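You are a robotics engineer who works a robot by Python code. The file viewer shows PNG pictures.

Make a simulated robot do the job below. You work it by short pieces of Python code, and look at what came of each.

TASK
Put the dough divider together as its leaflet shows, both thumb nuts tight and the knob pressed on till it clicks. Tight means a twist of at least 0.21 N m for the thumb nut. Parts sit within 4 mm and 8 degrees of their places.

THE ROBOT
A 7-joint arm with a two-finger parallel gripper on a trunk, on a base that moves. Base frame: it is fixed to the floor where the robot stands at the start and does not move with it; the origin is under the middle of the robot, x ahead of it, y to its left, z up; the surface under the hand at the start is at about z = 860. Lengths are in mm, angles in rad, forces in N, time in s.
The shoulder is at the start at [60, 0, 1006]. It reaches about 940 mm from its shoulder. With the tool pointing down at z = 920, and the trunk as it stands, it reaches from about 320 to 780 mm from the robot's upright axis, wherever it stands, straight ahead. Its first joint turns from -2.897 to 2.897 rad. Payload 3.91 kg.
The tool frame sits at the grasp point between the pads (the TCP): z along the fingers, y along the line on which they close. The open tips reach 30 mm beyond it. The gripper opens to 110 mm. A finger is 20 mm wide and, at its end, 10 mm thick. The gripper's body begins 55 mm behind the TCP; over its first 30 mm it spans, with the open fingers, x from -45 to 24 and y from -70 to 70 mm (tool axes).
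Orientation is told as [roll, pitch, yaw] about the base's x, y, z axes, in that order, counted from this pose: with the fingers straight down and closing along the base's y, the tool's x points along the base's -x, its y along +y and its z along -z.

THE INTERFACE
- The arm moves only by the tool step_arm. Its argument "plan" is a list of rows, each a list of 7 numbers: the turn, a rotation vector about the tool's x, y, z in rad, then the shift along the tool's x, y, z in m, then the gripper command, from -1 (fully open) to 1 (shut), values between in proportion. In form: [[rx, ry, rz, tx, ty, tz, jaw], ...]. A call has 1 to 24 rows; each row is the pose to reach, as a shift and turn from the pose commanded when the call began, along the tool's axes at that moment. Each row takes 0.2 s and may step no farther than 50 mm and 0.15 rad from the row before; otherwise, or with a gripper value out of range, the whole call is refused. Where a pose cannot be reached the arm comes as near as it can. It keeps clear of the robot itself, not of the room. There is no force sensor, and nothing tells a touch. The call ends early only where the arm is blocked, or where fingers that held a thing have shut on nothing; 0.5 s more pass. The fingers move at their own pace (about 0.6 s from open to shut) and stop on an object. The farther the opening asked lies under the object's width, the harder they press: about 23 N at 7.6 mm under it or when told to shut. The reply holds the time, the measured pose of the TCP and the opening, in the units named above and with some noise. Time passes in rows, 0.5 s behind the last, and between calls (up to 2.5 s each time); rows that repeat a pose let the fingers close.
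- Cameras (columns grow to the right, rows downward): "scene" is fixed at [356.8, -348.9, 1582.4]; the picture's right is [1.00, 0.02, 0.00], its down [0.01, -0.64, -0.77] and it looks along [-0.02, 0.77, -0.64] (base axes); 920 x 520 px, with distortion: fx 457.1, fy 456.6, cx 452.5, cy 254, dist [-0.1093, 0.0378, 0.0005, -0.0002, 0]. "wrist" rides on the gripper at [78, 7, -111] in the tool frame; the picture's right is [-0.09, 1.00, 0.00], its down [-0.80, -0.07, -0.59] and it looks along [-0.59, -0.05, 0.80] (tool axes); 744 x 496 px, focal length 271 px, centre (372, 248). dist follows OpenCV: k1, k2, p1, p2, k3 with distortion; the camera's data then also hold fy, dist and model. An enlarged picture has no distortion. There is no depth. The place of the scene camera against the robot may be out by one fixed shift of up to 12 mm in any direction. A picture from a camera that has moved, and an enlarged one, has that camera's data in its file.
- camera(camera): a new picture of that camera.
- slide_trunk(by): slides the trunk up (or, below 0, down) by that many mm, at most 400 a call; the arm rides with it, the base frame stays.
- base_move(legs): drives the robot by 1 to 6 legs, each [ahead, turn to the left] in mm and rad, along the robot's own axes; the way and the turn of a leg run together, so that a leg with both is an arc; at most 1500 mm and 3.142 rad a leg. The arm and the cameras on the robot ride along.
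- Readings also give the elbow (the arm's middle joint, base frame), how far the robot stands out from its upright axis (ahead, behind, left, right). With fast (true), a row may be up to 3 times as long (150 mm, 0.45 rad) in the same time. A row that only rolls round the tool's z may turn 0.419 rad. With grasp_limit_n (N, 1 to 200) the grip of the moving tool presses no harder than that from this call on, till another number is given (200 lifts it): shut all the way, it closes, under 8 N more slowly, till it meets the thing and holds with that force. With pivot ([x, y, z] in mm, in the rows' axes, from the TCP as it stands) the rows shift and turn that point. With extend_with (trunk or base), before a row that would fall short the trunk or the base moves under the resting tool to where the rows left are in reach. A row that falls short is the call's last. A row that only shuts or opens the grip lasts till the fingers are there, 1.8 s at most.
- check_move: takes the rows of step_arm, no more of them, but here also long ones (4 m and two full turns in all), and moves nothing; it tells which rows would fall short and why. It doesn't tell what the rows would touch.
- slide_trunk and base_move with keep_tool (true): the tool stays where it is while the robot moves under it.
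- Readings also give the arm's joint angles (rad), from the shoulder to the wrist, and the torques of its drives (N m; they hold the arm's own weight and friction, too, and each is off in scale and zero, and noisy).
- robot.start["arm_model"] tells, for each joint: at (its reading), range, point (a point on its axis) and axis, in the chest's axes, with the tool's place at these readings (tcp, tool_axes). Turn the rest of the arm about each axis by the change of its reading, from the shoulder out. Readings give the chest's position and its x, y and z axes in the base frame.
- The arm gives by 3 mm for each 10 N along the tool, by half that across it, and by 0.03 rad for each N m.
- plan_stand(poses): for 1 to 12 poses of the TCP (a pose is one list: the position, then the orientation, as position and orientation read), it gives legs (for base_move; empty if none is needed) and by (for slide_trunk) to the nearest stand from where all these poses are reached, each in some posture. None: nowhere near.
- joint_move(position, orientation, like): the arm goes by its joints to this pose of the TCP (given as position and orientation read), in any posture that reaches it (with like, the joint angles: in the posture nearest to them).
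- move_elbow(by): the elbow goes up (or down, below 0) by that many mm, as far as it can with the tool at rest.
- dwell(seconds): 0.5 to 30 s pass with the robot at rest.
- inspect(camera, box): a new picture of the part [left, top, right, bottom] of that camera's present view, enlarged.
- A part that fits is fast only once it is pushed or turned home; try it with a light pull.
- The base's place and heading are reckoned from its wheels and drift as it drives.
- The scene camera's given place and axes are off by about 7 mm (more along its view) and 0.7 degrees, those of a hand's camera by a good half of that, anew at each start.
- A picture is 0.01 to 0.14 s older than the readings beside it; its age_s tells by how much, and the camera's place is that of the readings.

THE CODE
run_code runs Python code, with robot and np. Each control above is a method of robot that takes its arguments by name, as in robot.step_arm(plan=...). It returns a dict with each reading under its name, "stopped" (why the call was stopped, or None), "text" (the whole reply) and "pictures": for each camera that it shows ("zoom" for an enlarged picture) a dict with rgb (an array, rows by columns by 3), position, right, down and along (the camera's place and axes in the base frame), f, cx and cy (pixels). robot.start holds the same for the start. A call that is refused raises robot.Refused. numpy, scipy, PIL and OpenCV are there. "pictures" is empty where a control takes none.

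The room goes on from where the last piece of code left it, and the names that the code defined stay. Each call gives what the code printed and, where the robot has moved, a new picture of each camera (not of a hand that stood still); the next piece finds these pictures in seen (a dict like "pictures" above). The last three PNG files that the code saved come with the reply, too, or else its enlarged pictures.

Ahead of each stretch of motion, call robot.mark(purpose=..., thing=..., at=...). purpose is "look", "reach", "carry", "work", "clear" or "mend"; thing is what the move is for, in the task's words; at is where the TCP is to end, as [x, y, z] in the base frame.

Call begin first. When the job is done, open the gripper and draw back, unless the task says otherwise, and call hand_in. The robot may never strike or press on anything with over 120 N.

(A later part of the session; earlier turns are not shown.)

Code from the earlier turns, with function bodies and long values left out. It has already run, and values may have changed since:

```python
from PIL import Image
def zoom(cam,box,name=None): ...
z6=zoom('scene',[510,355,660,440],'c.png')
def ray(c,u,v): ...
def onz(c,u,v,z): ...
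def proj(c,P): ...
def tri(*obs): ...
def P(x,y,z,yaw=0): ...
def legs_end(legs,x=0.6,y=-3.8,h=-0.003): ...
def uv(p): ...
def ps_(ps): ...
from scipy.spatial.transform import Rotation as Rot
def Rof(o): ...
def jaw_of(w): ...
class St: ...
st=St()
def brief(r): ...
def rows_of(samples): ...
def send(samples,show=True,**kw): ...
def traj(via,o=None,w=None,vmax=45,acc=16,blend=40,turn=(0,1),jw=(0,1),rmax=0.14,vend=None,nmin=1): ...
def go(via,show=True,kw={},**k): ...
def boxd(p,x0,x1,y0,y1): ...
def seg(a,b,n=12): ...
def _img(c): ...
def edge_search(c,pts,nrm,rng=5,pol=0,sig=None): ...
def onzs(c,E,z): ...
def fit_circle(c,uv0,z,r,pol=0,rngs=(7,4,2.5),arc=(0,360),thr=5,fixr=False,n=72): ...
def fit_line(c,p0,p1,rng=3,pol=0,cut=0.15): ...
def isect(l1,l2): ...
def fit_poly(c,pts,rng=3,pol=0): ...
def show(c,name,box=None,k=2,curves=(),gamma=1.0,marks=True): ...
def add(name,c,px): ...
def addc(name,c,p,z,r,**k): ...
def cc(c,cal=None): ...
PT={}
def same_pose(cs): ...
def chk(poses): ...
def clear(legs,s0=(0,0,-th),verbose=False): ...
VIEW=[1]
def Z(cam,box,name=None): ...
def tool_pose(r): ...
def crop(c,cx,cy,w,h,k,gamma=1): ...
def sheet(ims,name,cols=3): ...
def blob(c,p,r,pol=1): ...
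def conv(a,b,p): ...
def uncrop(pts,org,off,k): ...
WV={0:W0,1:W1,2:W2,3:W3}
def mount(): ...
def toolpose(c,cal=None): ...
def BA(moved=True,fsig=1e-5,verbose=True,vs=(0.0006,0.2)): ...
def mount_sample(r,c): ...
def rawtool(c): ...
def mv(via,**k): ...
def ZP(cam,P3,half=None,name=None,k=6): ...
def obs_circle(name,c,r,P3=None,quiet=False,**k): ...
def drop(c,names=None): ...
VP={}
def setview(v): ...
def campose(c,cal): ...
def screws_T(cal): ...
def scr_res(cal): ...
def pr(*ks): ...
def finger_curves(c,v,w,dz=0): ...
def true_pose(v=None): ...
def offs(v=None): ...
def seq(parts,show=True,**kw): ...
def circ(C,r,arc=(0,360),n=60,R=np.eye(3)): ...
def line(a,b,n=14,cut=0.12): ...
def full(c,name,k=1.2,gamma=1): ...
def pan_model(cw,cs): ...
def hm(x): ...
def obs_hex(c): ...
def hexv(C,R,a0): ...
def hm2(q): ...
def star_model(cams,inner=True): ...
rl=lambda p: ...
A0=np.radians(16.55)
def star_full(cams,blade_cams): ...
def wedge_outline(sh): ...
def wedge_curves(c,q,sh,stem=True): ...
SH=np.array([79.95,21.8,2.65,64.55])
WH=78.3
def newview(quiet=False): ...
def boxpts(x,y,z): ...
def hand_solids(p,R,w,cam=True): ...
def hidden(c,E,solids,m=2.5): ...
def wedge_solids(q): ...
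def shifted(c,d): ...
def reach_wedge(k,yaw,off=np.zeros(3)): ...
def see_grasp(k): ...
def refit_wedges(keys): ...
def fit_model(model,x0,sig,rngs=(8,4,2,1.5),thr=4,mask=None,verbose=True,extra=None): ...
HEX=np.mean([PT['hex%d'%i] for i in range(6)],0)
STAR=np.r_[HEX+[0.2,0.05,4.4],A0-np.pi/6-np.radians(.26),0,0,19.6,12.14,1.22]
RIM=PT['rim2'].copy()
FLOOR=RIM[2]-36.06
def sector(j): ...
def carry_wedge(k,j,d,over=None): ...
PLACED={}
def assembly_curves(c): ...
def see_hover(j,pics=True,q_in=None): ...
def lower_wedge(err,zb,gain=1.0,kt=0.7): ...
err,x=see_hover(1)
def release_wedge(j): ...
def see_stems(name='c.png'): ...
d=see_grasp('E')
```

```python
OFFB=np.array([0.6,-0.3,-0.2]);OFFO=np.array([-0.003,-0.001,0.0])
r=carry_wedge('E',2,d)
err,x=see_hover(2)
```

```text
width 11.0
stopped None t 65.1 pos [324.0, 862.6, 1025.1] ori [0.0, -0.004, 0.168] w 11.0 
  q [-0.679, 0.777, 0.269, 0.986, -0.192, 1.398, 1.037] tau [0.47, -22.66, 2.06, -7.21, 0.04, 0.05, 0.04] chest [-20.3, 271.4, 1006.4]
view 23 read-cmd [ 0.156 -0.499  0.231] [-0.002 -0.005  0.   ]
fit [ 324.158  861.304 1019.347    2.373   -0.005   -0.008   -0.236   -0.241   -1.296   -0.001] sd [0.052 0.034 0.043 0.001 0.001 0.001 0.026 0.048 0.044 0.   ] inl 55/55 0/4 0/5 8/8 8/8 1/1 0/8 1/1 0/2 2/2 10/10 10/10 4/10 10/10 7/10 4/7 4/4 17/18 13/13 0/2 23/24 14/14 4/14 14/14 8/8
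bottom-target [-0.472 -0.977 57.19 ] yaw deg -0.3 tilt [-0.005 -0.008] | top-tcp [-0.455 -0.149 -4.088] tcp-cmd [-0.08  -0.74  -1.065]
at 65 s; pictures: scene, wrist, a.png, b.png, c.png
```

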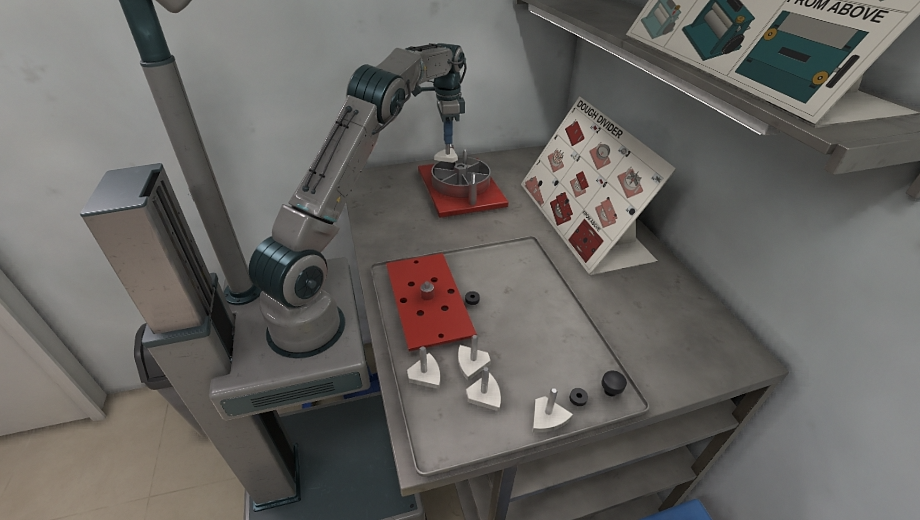

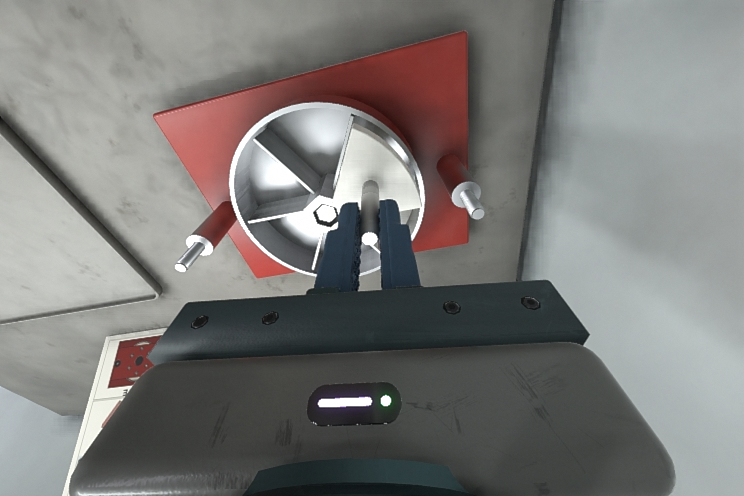

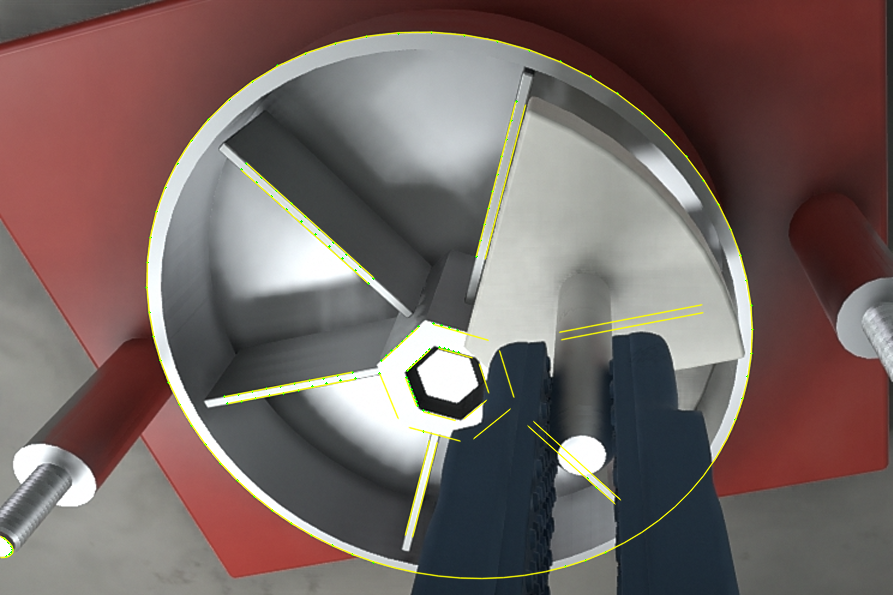

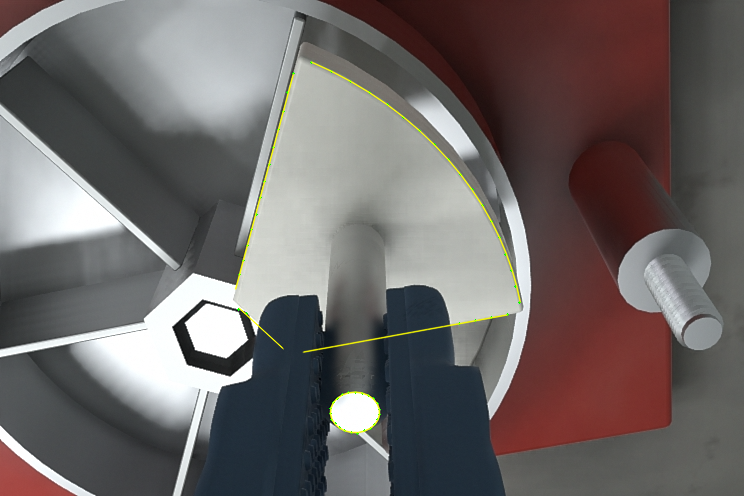

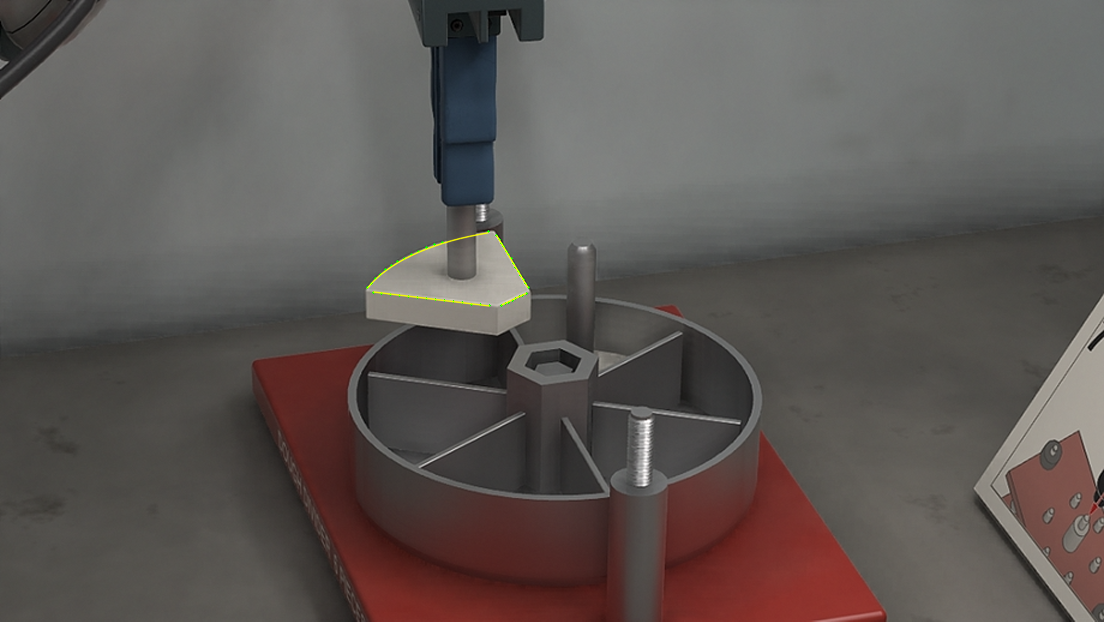

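```python
def stem_px(t):
    e=Z('wrist',[308,195,432,278]);c=cc(e);p,R=toolpose(e);P_=p+R@t
    f=fit_circle(c,proj(c,P_)[0],P_[2],4.03,rngs=(6,3,2),fixr=True,thr=2);return R.T@(f['C']-p),f['mad']
def seat_wedge(j,err,x):
    p,R=toolpose(WV[VIEW[0]]);t=R.T@(x[:3]-p-x[6:9]);t0,m0=stem_px(t)
    r=lower_wedge(err,-0.3,kt=0.4);newview();t1,m1=stem_px(t);dz=VP[VIEW[0]][0][2]-st.p[2]
    print('stem shift in hand',t1-t0,m0,m1,'dz',dz)
    return (not r['stopped']) and np.linalg.norm(t1-t0)<0.7 and dz<2.2 and m1<0.25
if seat_wedge(2,err,x):
    release_wedge(2)
    r=reach_wedge('A',np.radians(25),off=np.array([0.1,-1.4,0.6]))
    d=see_grasp('A');see_stems()
```

```text
stopped None t 67.0 pos [325.1, 863.4, 966.7] ori [0.002, 0.007, 0.167] w 11.0 
  q [-0.672, 0.812, 0.262, 1.086, -0.19, 1.269, 1.042] tau [0.74, -23.64, 1.91, -6.55, 0.02, -0.05, 0.07] chest [-20.2, 271.4, 1006.4]
view 24 read-cmd [-0.417 -0.563  0.022] [-0.003  0.003 -0.005]
stem shift in hand [ 0.     0.005 -0.   ] 0.014961081632157036 0.0452266234663945 dz 0.021927568312207768
stopped None t 73.0 pos [296.5, 163.4, 943.7] ori [-0.002, 0.0, 0.434] w 28.1 
  q [0.208, -0.028, -0.531, 2.445, -0.023, 0.719, -0.859] tau [1.21, -6.29, 0.14, -4.73, 0.03, -0.06, 0.05] chest [-20.3, 271.2, 1006.4]
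view 26 read-cmd [-1.022  1.07  -0.603] [-0.001 -0.    -0.002]
fit [297.138 161.005 940.333   0.289  -0.002   0.   ] sd [0.074 0.031 0.112 0.001 0.001 0.001] inl 14/14 5/5 10/10 3/8 24/24
stem top - tcp [ 1.164 -2.233 -3.344] yaw diff 0.0036692779635916772
stem 1 [-0.548  0.629] 0.2 72
stem 2 [-0.065 -0.19 ] 0.11 72
at 73 s; pictures: scene, wrist, a.png, c.png
```

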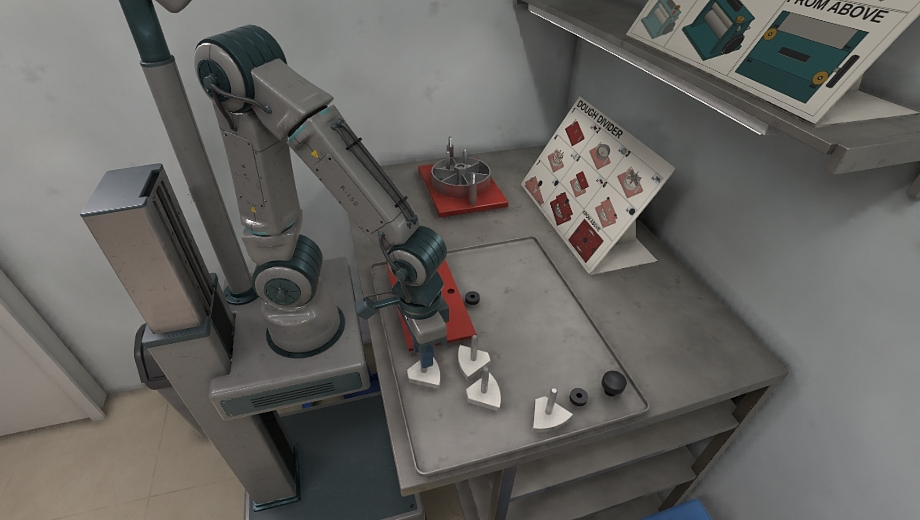

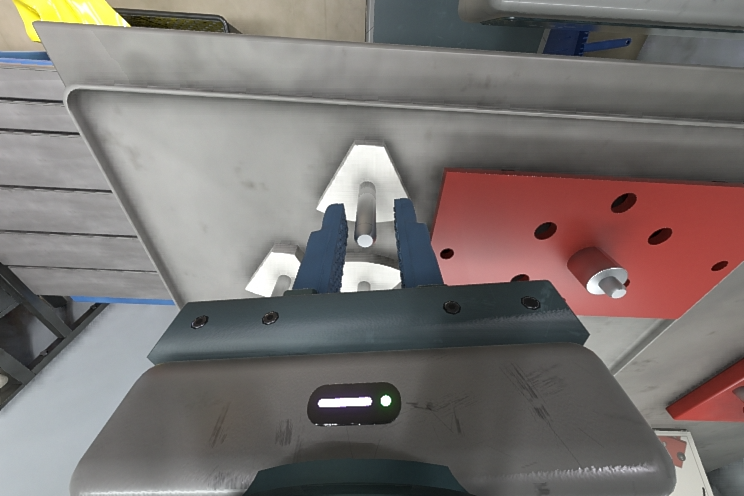

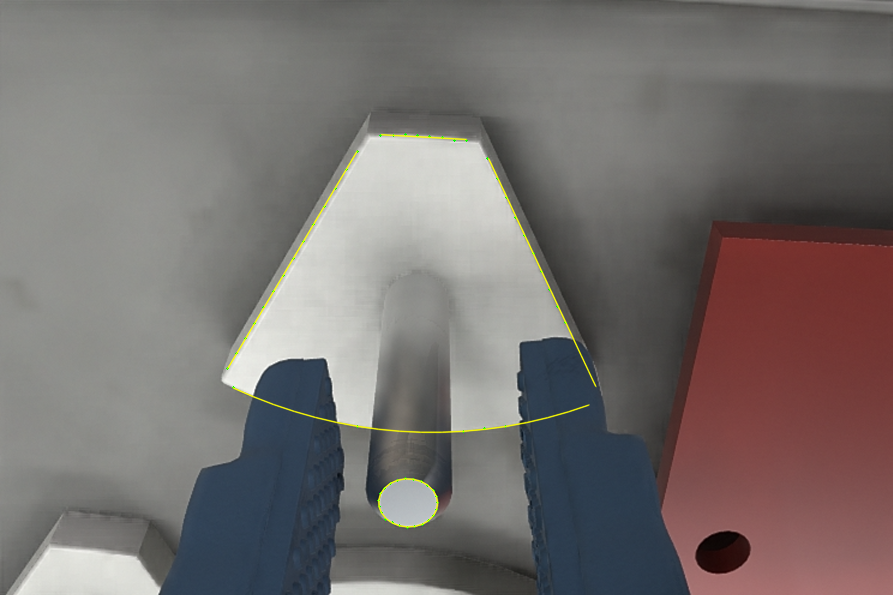

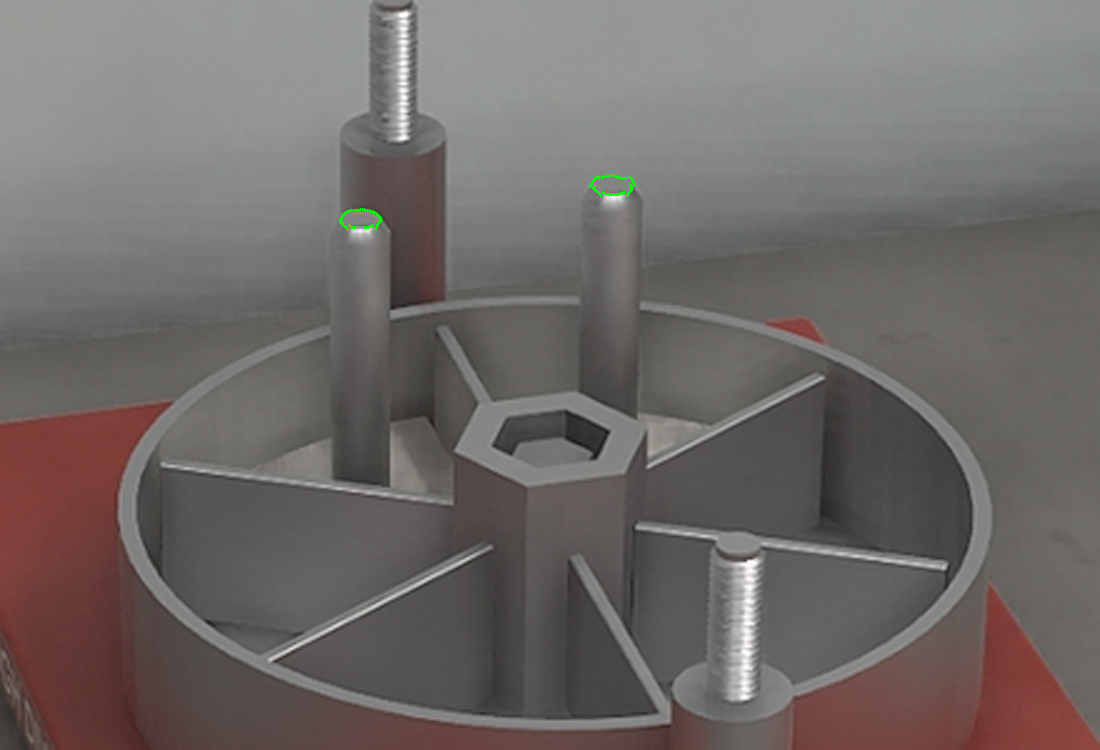

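```python
OFFB=np.array([0.3,-0.5,-0.4]);OFFO=np.array([-0.002,-0.002,0.0])
r=carry_wedge('A',0,d)
err,x=see_hover(0)
```

```text
width 11.3
stopped None t 78.3 pos [413.8, 841.9, 1024.8] ori [-0.002, 0.0, 0.432] w 11.3 
  q [-0.593, 0.892, 0.225, 0.759, -0.176, 1.506, 0.611] tau [1.15, -25.02, 1.51, -6.46, 0.11, -0.03, 0.1] chest [-20.1, 271.4, 1006.4]
view 28 read-cmd [0.837 0.661 0.407] [-0.003 -0.002 -0.003]
fit [ 413.134  841.383 1022.679    0.277   -0.002   -0.002   -0.166   -0.328    0.121   -0.   ] sd [0.053 0.039 0.045 0.001 0.001 0.001 0.017 0.017 0.064 0.   ] inl 39/39 8/8 8/8 8/8 8/8 8/8 8/8 8/8 8/8 8/8 8/8 8/8 8/8 10/10 4/10 6/7 6/10 10/10 10/10 7/7 7/7 3/6 6/6 6/10 6/10 14/14 3/5 7/14 7/8 22/24 14/14 15/17 9/9 8/8
bottom-target [ 0.293  0.532 60.519] yaw deg -0.44 tilt [-0.002 -0.002] | top-tcp [-0.252 -0.164 -2.549] tcp-cmd [0.67  0.333 0.528]
at 78 s; pictures: scene, wrist, a.png, b.png, c.png
```

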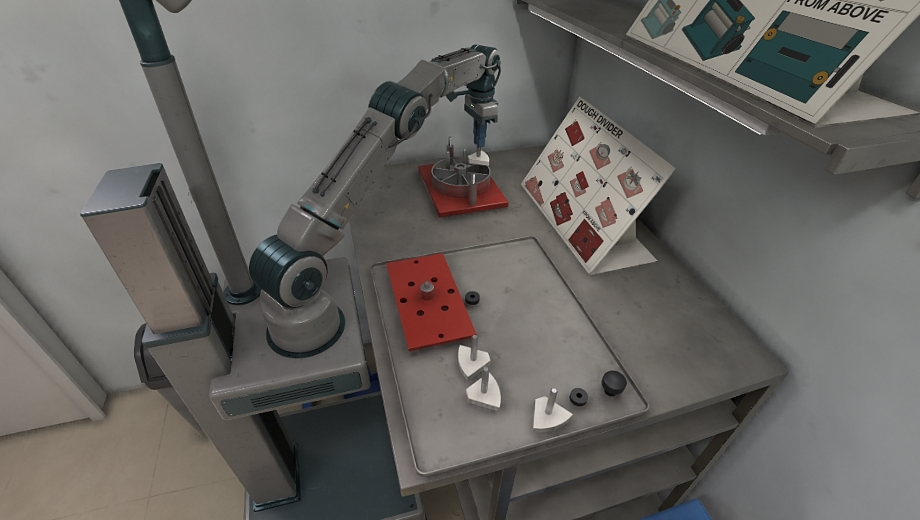

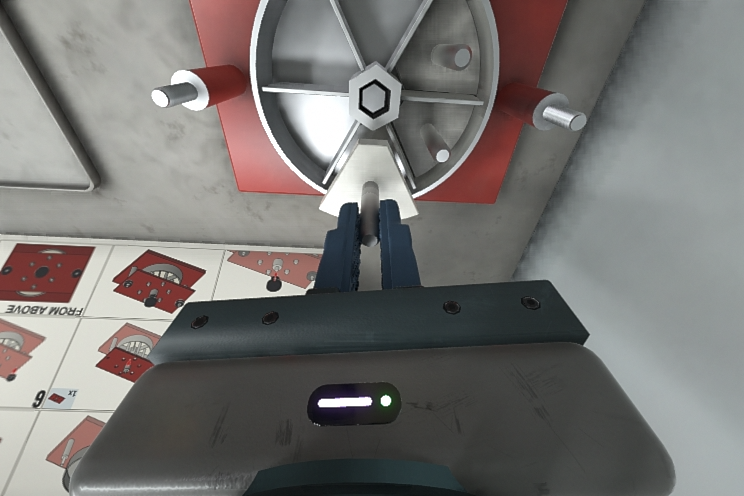

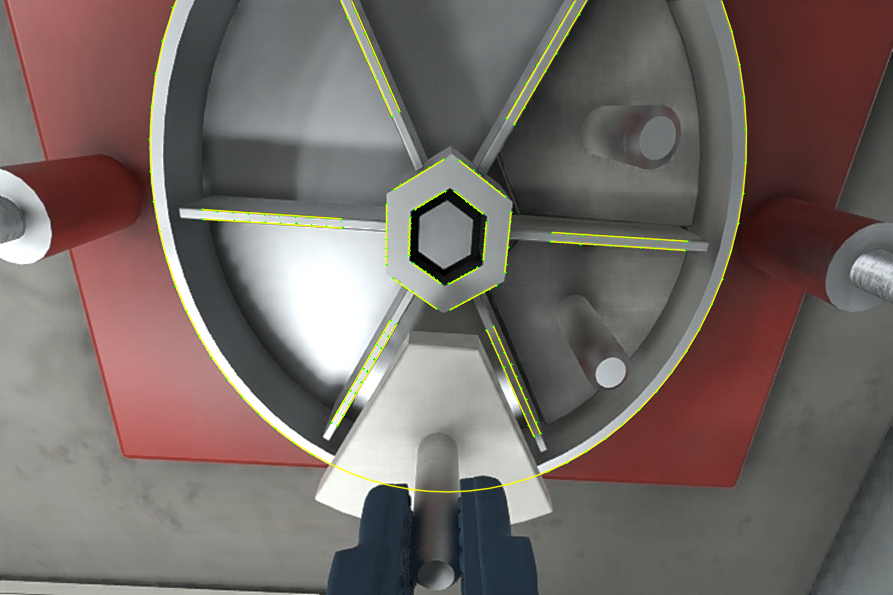

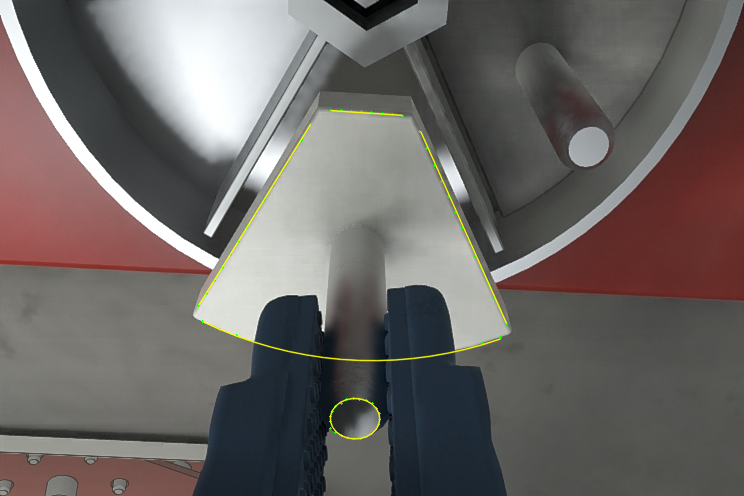

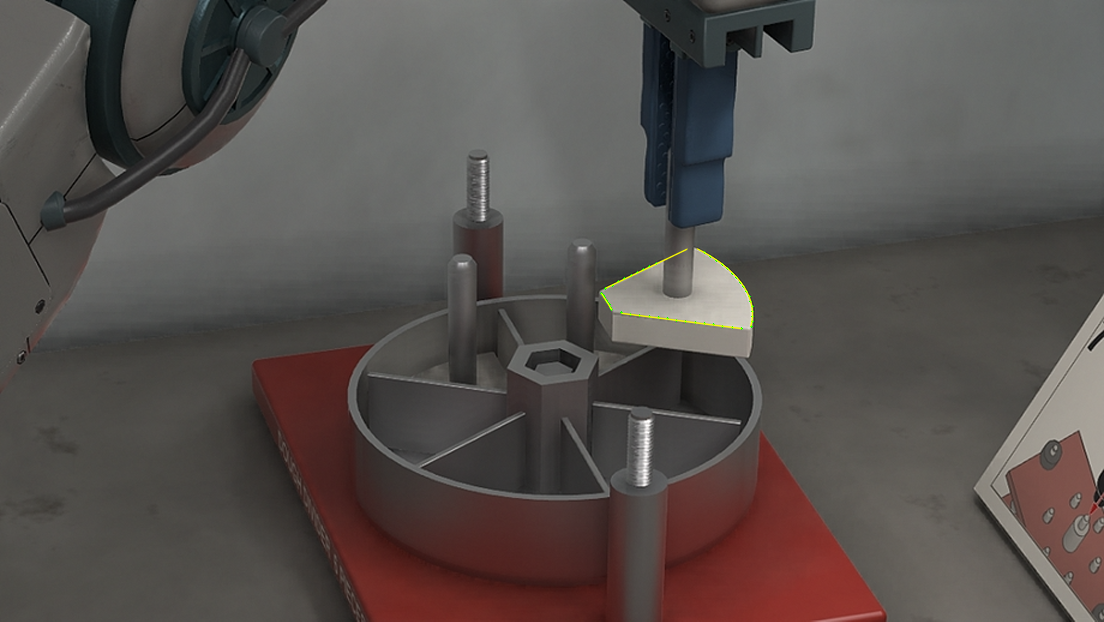

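```python
lf=Z('wrist',[0,235,230,390]);Image.fromarray(lf['rgb'][::-1,::-1]).resize((1116,744),Image.LANCZOS).save('b.png')
for k in ('stud_n','stud_f'):
    e=ZP('wrist',PT[k]-[0,0,12]);obs_circle(k,e,4.0,rngs=(4,2,1.5))
if seat_wedge(0,err,x):
    release_wedge(0)
    r=reach_wedge('B',np.radians(25),off=np.array([0,-0.3,0.3]))
    d=see_grasp('B');see_stems()
```

```text
stud_n r 4.01 mad 0.02 72 C [395.635 715.642 973.939] d [ 0.226 -0.072]
stud_f r 4.0 mad 0.02 71 C [330.061 935.971 973.974] d [ 0.412 -0.083]
stopped None t 80.3 pos [411.9, 841.0, 964.1] ori [0.002, -0.001, 0.442] w 11.3 
  q [-0.579, 0.897, 0.22, 0.922, -0.176, 1.339, 0.614] tau [0.8, -24.55, 1.88, -6.84, -0.04, 0.04, 0.11] chest [-20.2, 271.4, 1006.4]
view 29 read-cmd [-0.254  0.176  0.126] [-0.001 -0.004 -0.002]
stem shift in hand [-0.006 -0.002  0.   ] 0.036490677779173364 0.04685690288944078 dz 0.12565241639185842
stopped None t 86.1 pos [389.1, 190.8, 946.4] ori [0.002, 0.002, 0.432] w 28.3 
  q [0.375, 0.152, -0.209, 2.222, 0.045, 0.773, -0.75] tau [0.41, -11.11, 0.12, -4.59, -0.02, 0.01, 0.11] chest [-20.2, 271.2, 1006.4]
view 31 read-cmd [0.402 0.079 1.708] [ 0.002  0.001 -0.004]
fit [389.579 189.151 941.187   3.342  -0.     -0.002] sd [0.06  0.029 0.092 0.001 0.    0.001] inl 10/10 18/18 12/12 1/1 24/24
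stem top - tcp [ 0.726 -0.518 -5.093] yaw diff -0.0024908358335760106
stem 1 [-0.528  0.641] 0.19 72
stem 2 [-0.044 -0.184] 0.09 72
stem 0 [-0.597 -1.467] 0.07 72
at 86 s; pictures: scene, wrist, b.png, a.png, c.png
```

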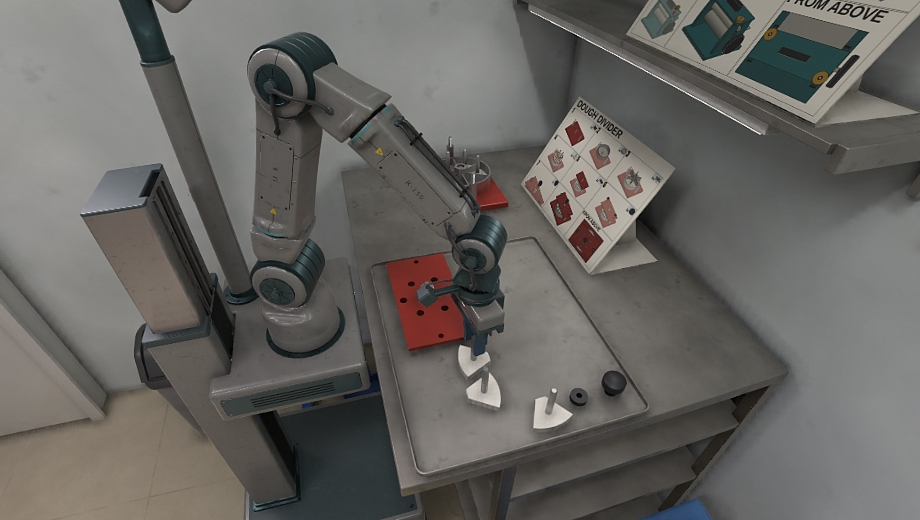

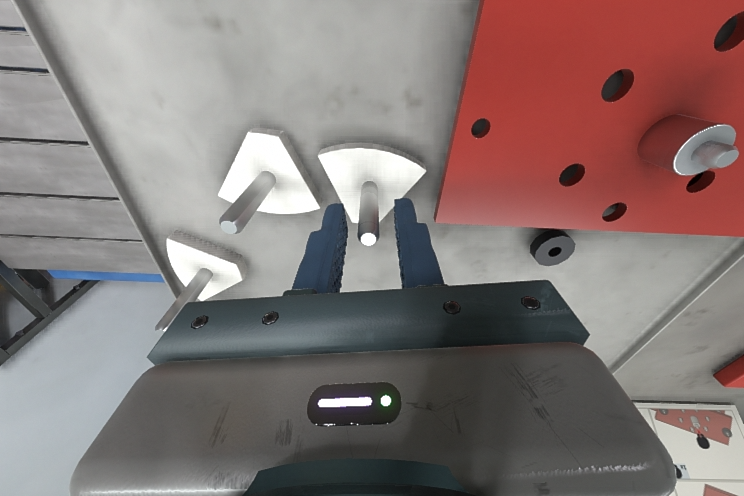

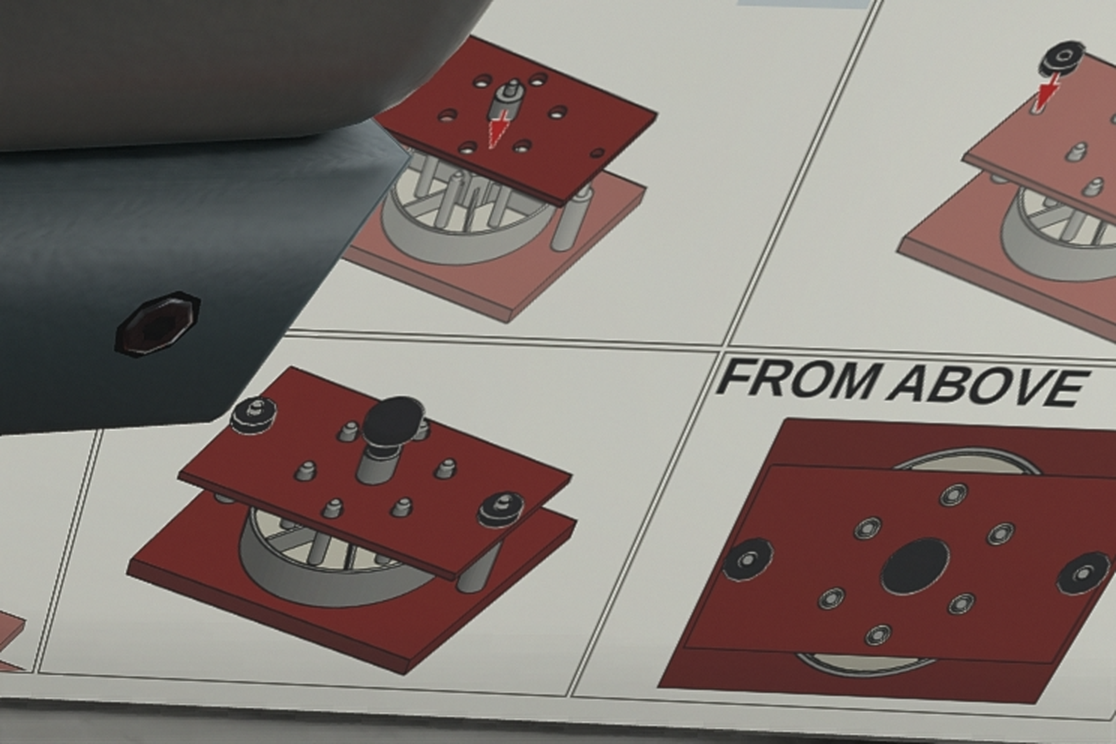

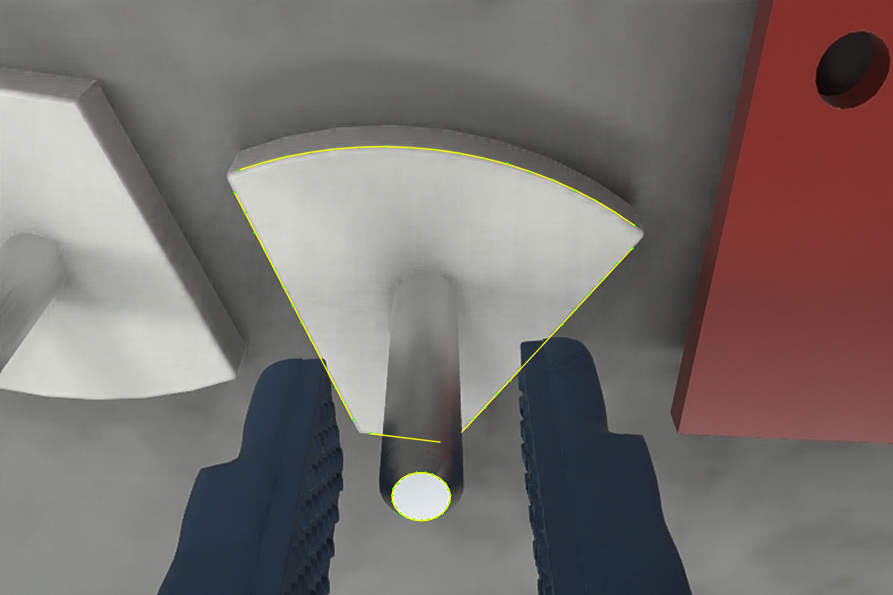

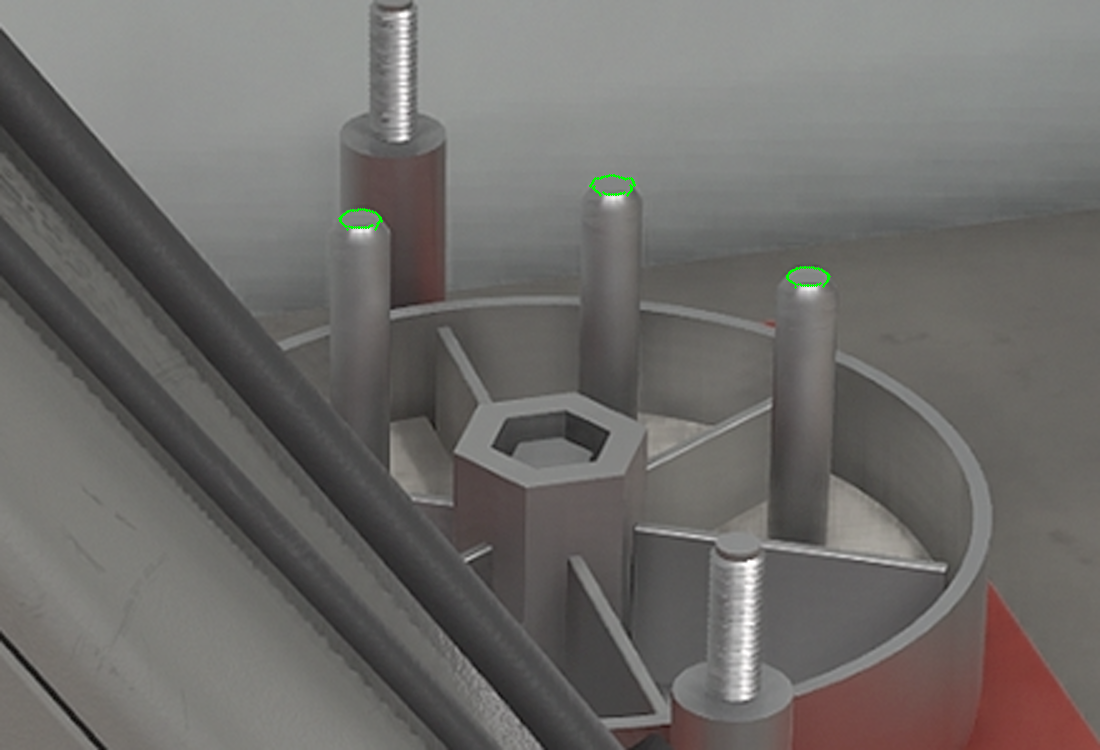

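```python
def see_hover(j,pics=True):
    global STAR,RIM
    W=newview();p,R=toolpose(W);c,a=sector(j)
    E=proj(cc(W),np.vstack([circ(RIM,88),p]));x0,y0=np.maximum(E.min(0)-5,0);x1,y1=np.minimum(E.max(0)+5,[744,295])
    b=Z('wrist',[x0,y0,x1,y1]);e=Z('wrist',[290,110,460,265]);s=ZP('scene',HEX+[0,0,25])
    cb,ce,cs=cc(b),cc(e),cc(s);w=11
    q0=np.r_[p-[0,0,3.5],a,0,0]
    fixed=[wedge_solids(q)[1] for q in PLACED.values()]+[np.vstack([circ(PT['stud_n'],5.2,n=12),circ(PT['sh_n'],5.2,n=12)])]
    pil=[np.vstack([circ(PT['sh_n'],11,n=12),circ(PT['sh_n']-[0,0,60],11,n=12)])]
    hand=lambda x,cam:hand_solids(p+x[6:9],R,w,cam)
    def parts(x):
        S=STAR.copy();S[[0,1,3]]+=x[10:13];return S,RIM+[x[13],x[14],0]
    def asm(c,x):
        S,Rm=parts(x);return [(c,circ(Rm,85.5,n=72),-1)]+star_full([c],[c])(S)
    def m(x):
        q=x[:6];out=[it+(lambda x:hand(x,False)+wedge_solids(x)+fixed[:-1],) for it in asm(shifted(cb,x[6:10]),x)]
        out+=[it+(lambda x:hand(x,True)+wedge_solids(x)+fixed+pil,) for it in asm(cs,x)]
        wc=wedge_curves(shifted(ce,x[6:10]),q,SH)
        out+=[it+(lambda x:hand(x,False)+wedge_solids(x)[1:],) for it in wc[:4]]+[wc[4]]
        out+=[it+(lambda x:hand(x,True)+wedge_solids(x)[1:]+fixed[-1:],) for it in wedge_curves(cs,q,SH,False)]
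        return out
    x=fit_model(m,np.r_[q0,np.zeros(9)],[2,2,1,.05,.03,.03,1,1,1,.001,.15,.15,.02,.1,.1],rngs=(6,3,2,1.5),thr=3,verbose=False)
    STAR,RIM=parts(x);c,a=sector(j)
    Rw=Rot.from_rotvec([x[4],x[5],0]).as_matrix();bot=x[:3]-WH*Rw[:,2]
    err=np.r_[bot[:2]-c,bot[2]-FLOOR,x[3]-a,x[4:6]]
    print('view shift',x[6:10],'star',STAR[:2]-HEX[:2],round(np.degrees(STAR[3]-A0+np.pi/6),2),'rim',RIM[:2]-HEX[:2])
    print('bottom-target',err[:3],'yaw deg',round(np.degrees(err[3]),2),'tilt',err[4:],'| top-tcp',x[:3]-p-x[6:9],'tcp-cmd',p+x[6:9]-st.p)
    if pics: full(b,'a.png');full(e,'b.png',k=1);Image.fromarray(crop(s,460,280,440,300,2.5,.8)).save('c.png')
    return err,x
r=carry_wedge('B',3,d,over=110)
err,x=see_hover(3)
```

```text
width 10.9
stopped None t 91.0 pos [313.0, 811.5, 1026.1] ori [0.004, 0.001, 0.519] w 10.9 
  q [-0.557, 0.627, 0.38, 1.269, -0.227, 1.286, 0.716] tau [0.96, -21.39, 2.68, -6.33, 0.08, -0.04, 0.05] chest [-20.2, 271.4, 1006.4]
view 33 read-cmd [ 0.372 -0.919  1.619] [ 0.001 -0.002  0.001]
view shift [ 0.21   0.086 -0.675 -0.   ] star [ 0.264 -0.703] -0.31 rim [1.071 0.341]
bottom-target [ 0.385  0.615 58.968] yaw deg 0.35 tilt [ 0.003 -0.002] | top-tcp [ 0.086 -0.004 -4.516] tcp-cmd [ 0.582 -0.833  0.945]
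at 91 s; pictures: scene, wrist, a.png, b.png, c.png
```

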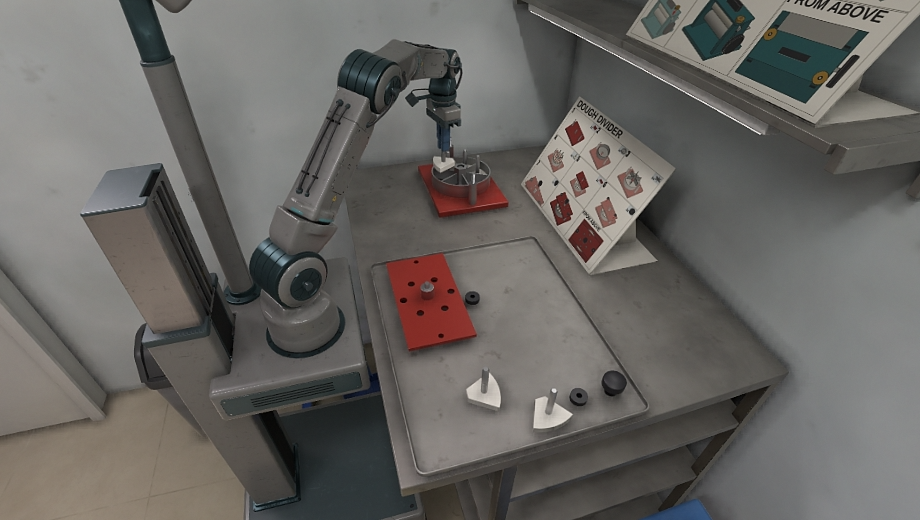

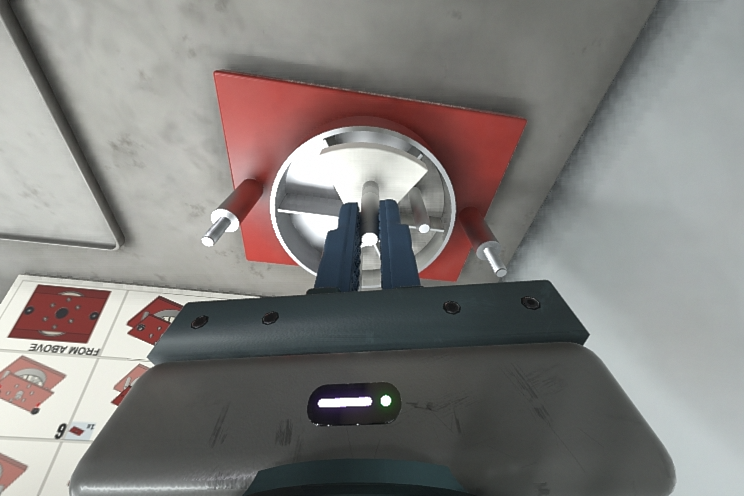

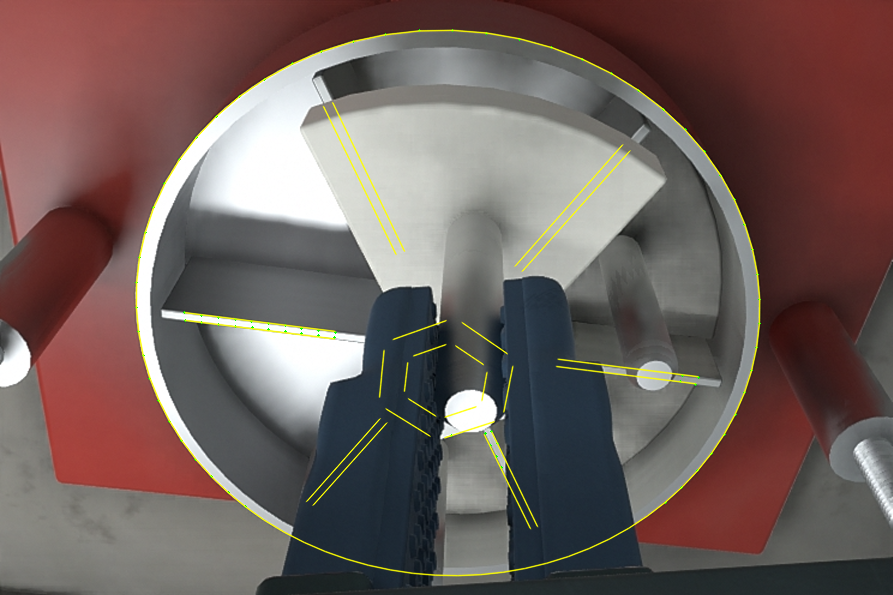

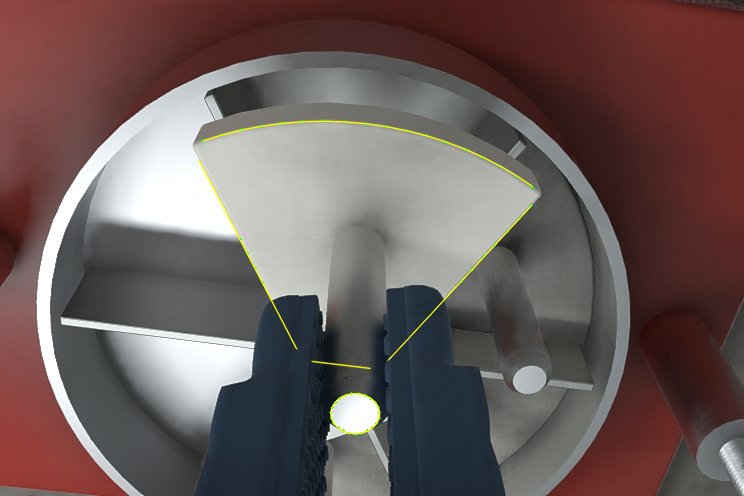

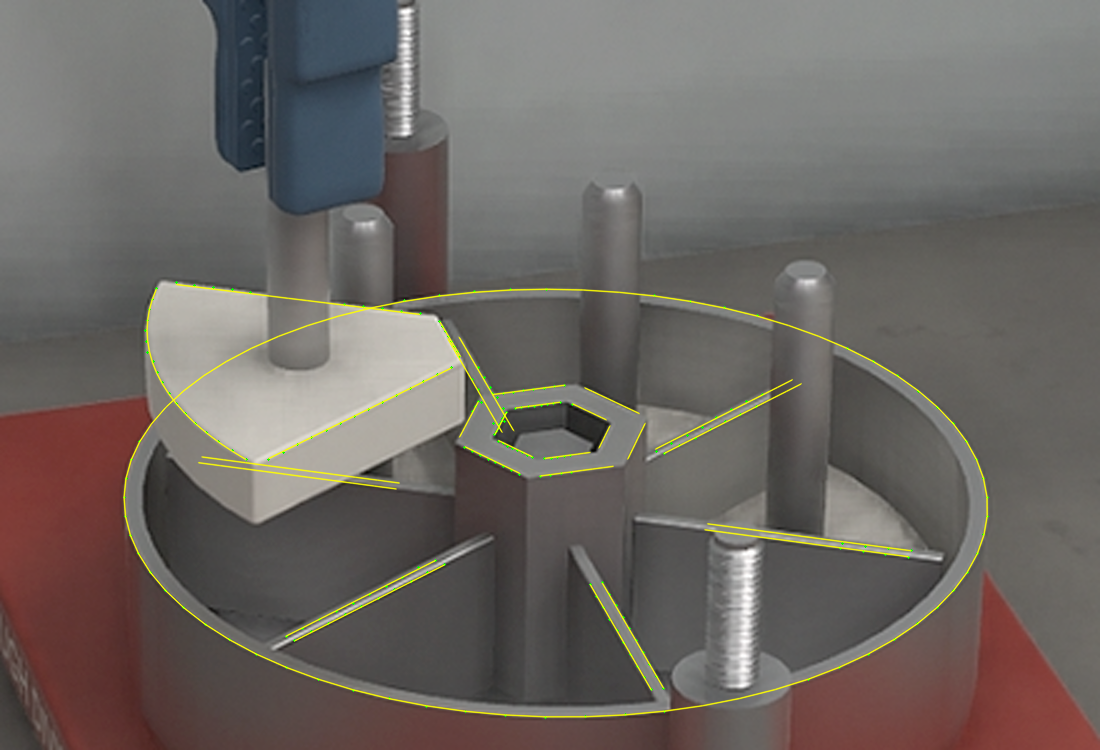

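```python
if seat_wedge(3,err,x):
    release_wedge(3)
    r=reach_wedge('C',np.radians(55),off=np.array([0,-0.9,0.8]))
    d=see_grasp('C');see_stems()
```

```text
stopped None t 92.8 pos [312.9, 812.0, 967.8] ori [0.002, 0.0, 0.511] w 10.9 
  q [-0.564, 0.67, 0.361, 1.368, -0.241, 1.147, 0.74] tau [0.63, -19.1, 2.04, -5.55, -0.02, 0.02, 0.14] chest [-20.2, 271.3, 1006.4]
view 34 read-cmd [-0.022 -0.664  1.392] [ 0.002 -0.003 -0.001]
stem shift in hand [-0.022  0.005 -0.   ] 0.015585495119904369 0.016086144368419486 dz 1.3921804839277456
stopped None t 98.8 pos [403.6, 120.5, 944.3] ori [0.0, 0.002, 0.958] w 27.7 
  q [0.578, 0.243, -0.168, 2.103, 0.054, 0.801, -1.438] tau [0.88, -13.45, -0.25, -4.85, -0.02, -0.08, 0.07] chest [-20.1, 271.2, 1006.6]
view 36 read-cmd [-0.593  0.268  0.118] [ 0.001  0.002 -0.002]
fit [405.707 119.339 940.542   0.2    -0.001   0.001] sd [0.048 0.053 0.1   0.001 0.001 0.001] inl 14/14 9/9 8/9 7/8 24/24
stem top - tcp [ 0.765 -0.766 -3.659] yaw diff -0.0027825157317731275
stem 1 [-0.389  0.663] 0.17 72
stem 2 [-0.036 -0.188] 0.13 72
stem 0 [-0.598 -1.464] 0.06 72
stem 3 [-0.549 -0.514] 0.11 72
at 99 s; pictures: scene, wrist, a.png, c.png
```

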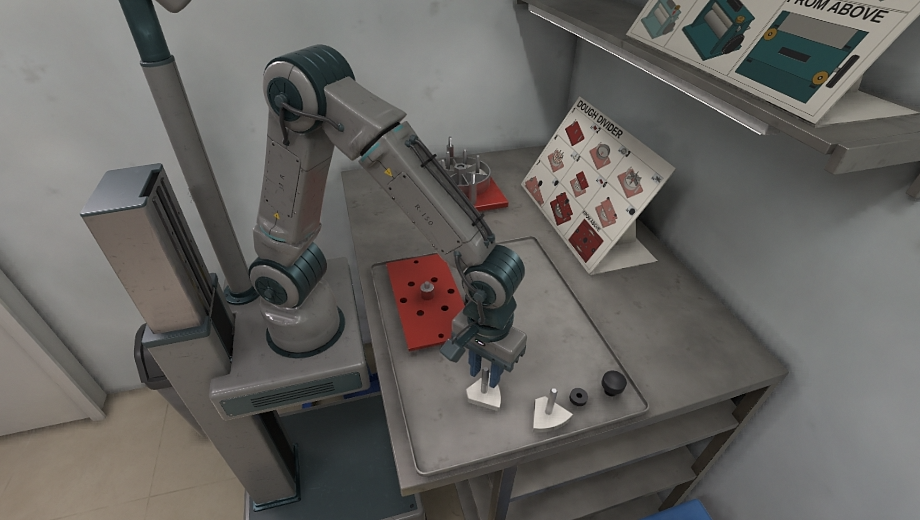

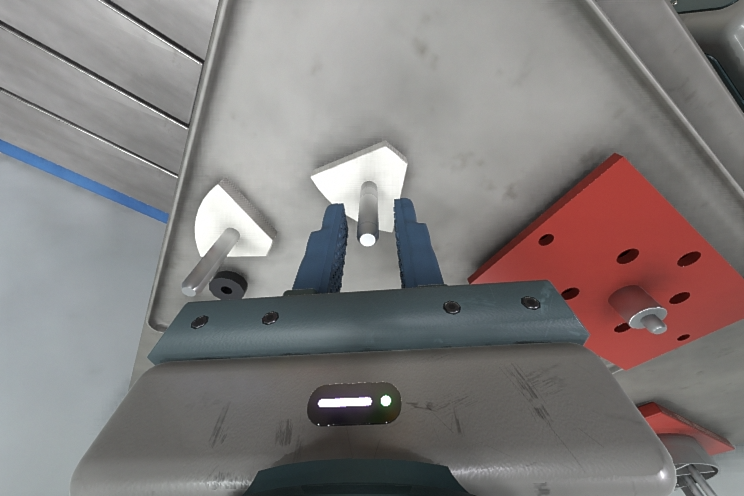

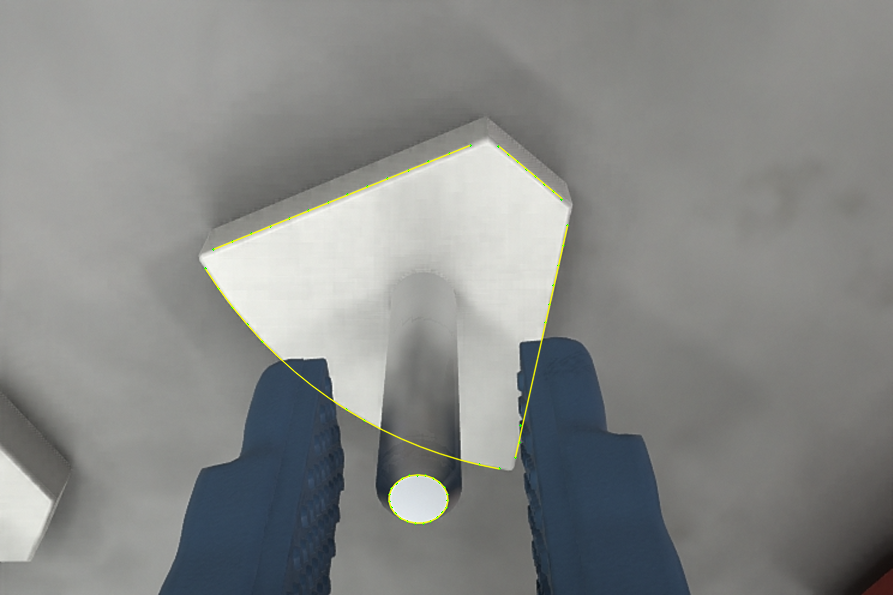

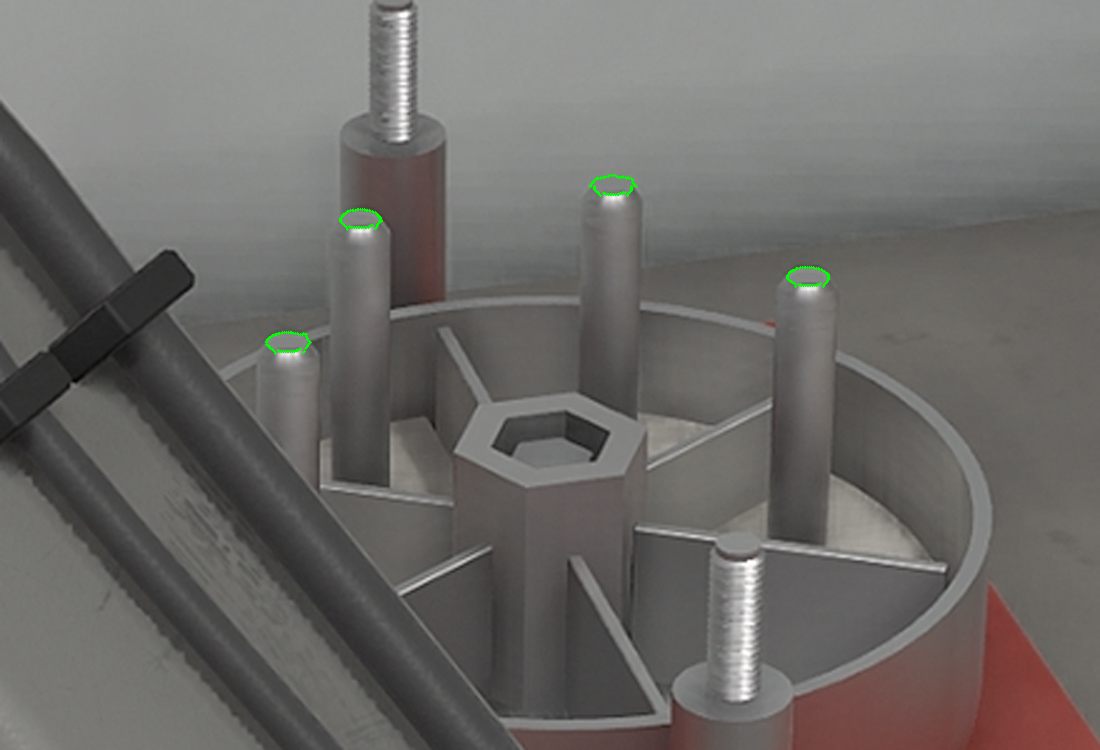

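```python
N2v=ZP('wrist',onz(cc(z6),417,238,877.8))
OFFO=np.array([-0.001,-0.002,0.0]);OFFB=np.array([0.5,-0.4,0.2])
r=carry_wedge('C',5,d,over=0)
err,x=see_hover(5)
```

```text
width 11.1
stopped None t 103.9 pos [399.7, 790.9, 1023.0] ori [0.003, 0.002, -0.004] w 11.1 
  q [-0.475, 0.705, 0.318, 1.127, -0.206, 1.337, 1.068] tau [1.38, -22.01, 2.0, -6.59, 0.0, -0.08, 0.06] chest [-20.4, 271.0, 1006.9]
view 38 read-cmd [-0.451  0.198 -0.528] [ 0.001 -0.     0.002]
view shift [ 0.558 -0.289  0.442  0.   ] star [ 0.241 -0.556] -0.43 rim [1.107 0.177]
bottom-target [ 0.444  0.521 57.643] yaw deg 0.0 tilt [ 0.003 -0.003] | top-tcp [ 0.562 -0.032 -4.211] tcp-cmd [ 0.107 -0.091 -0.086]
at 104 s; pictures: scene, wrist, a.png, b.png, c.png
```

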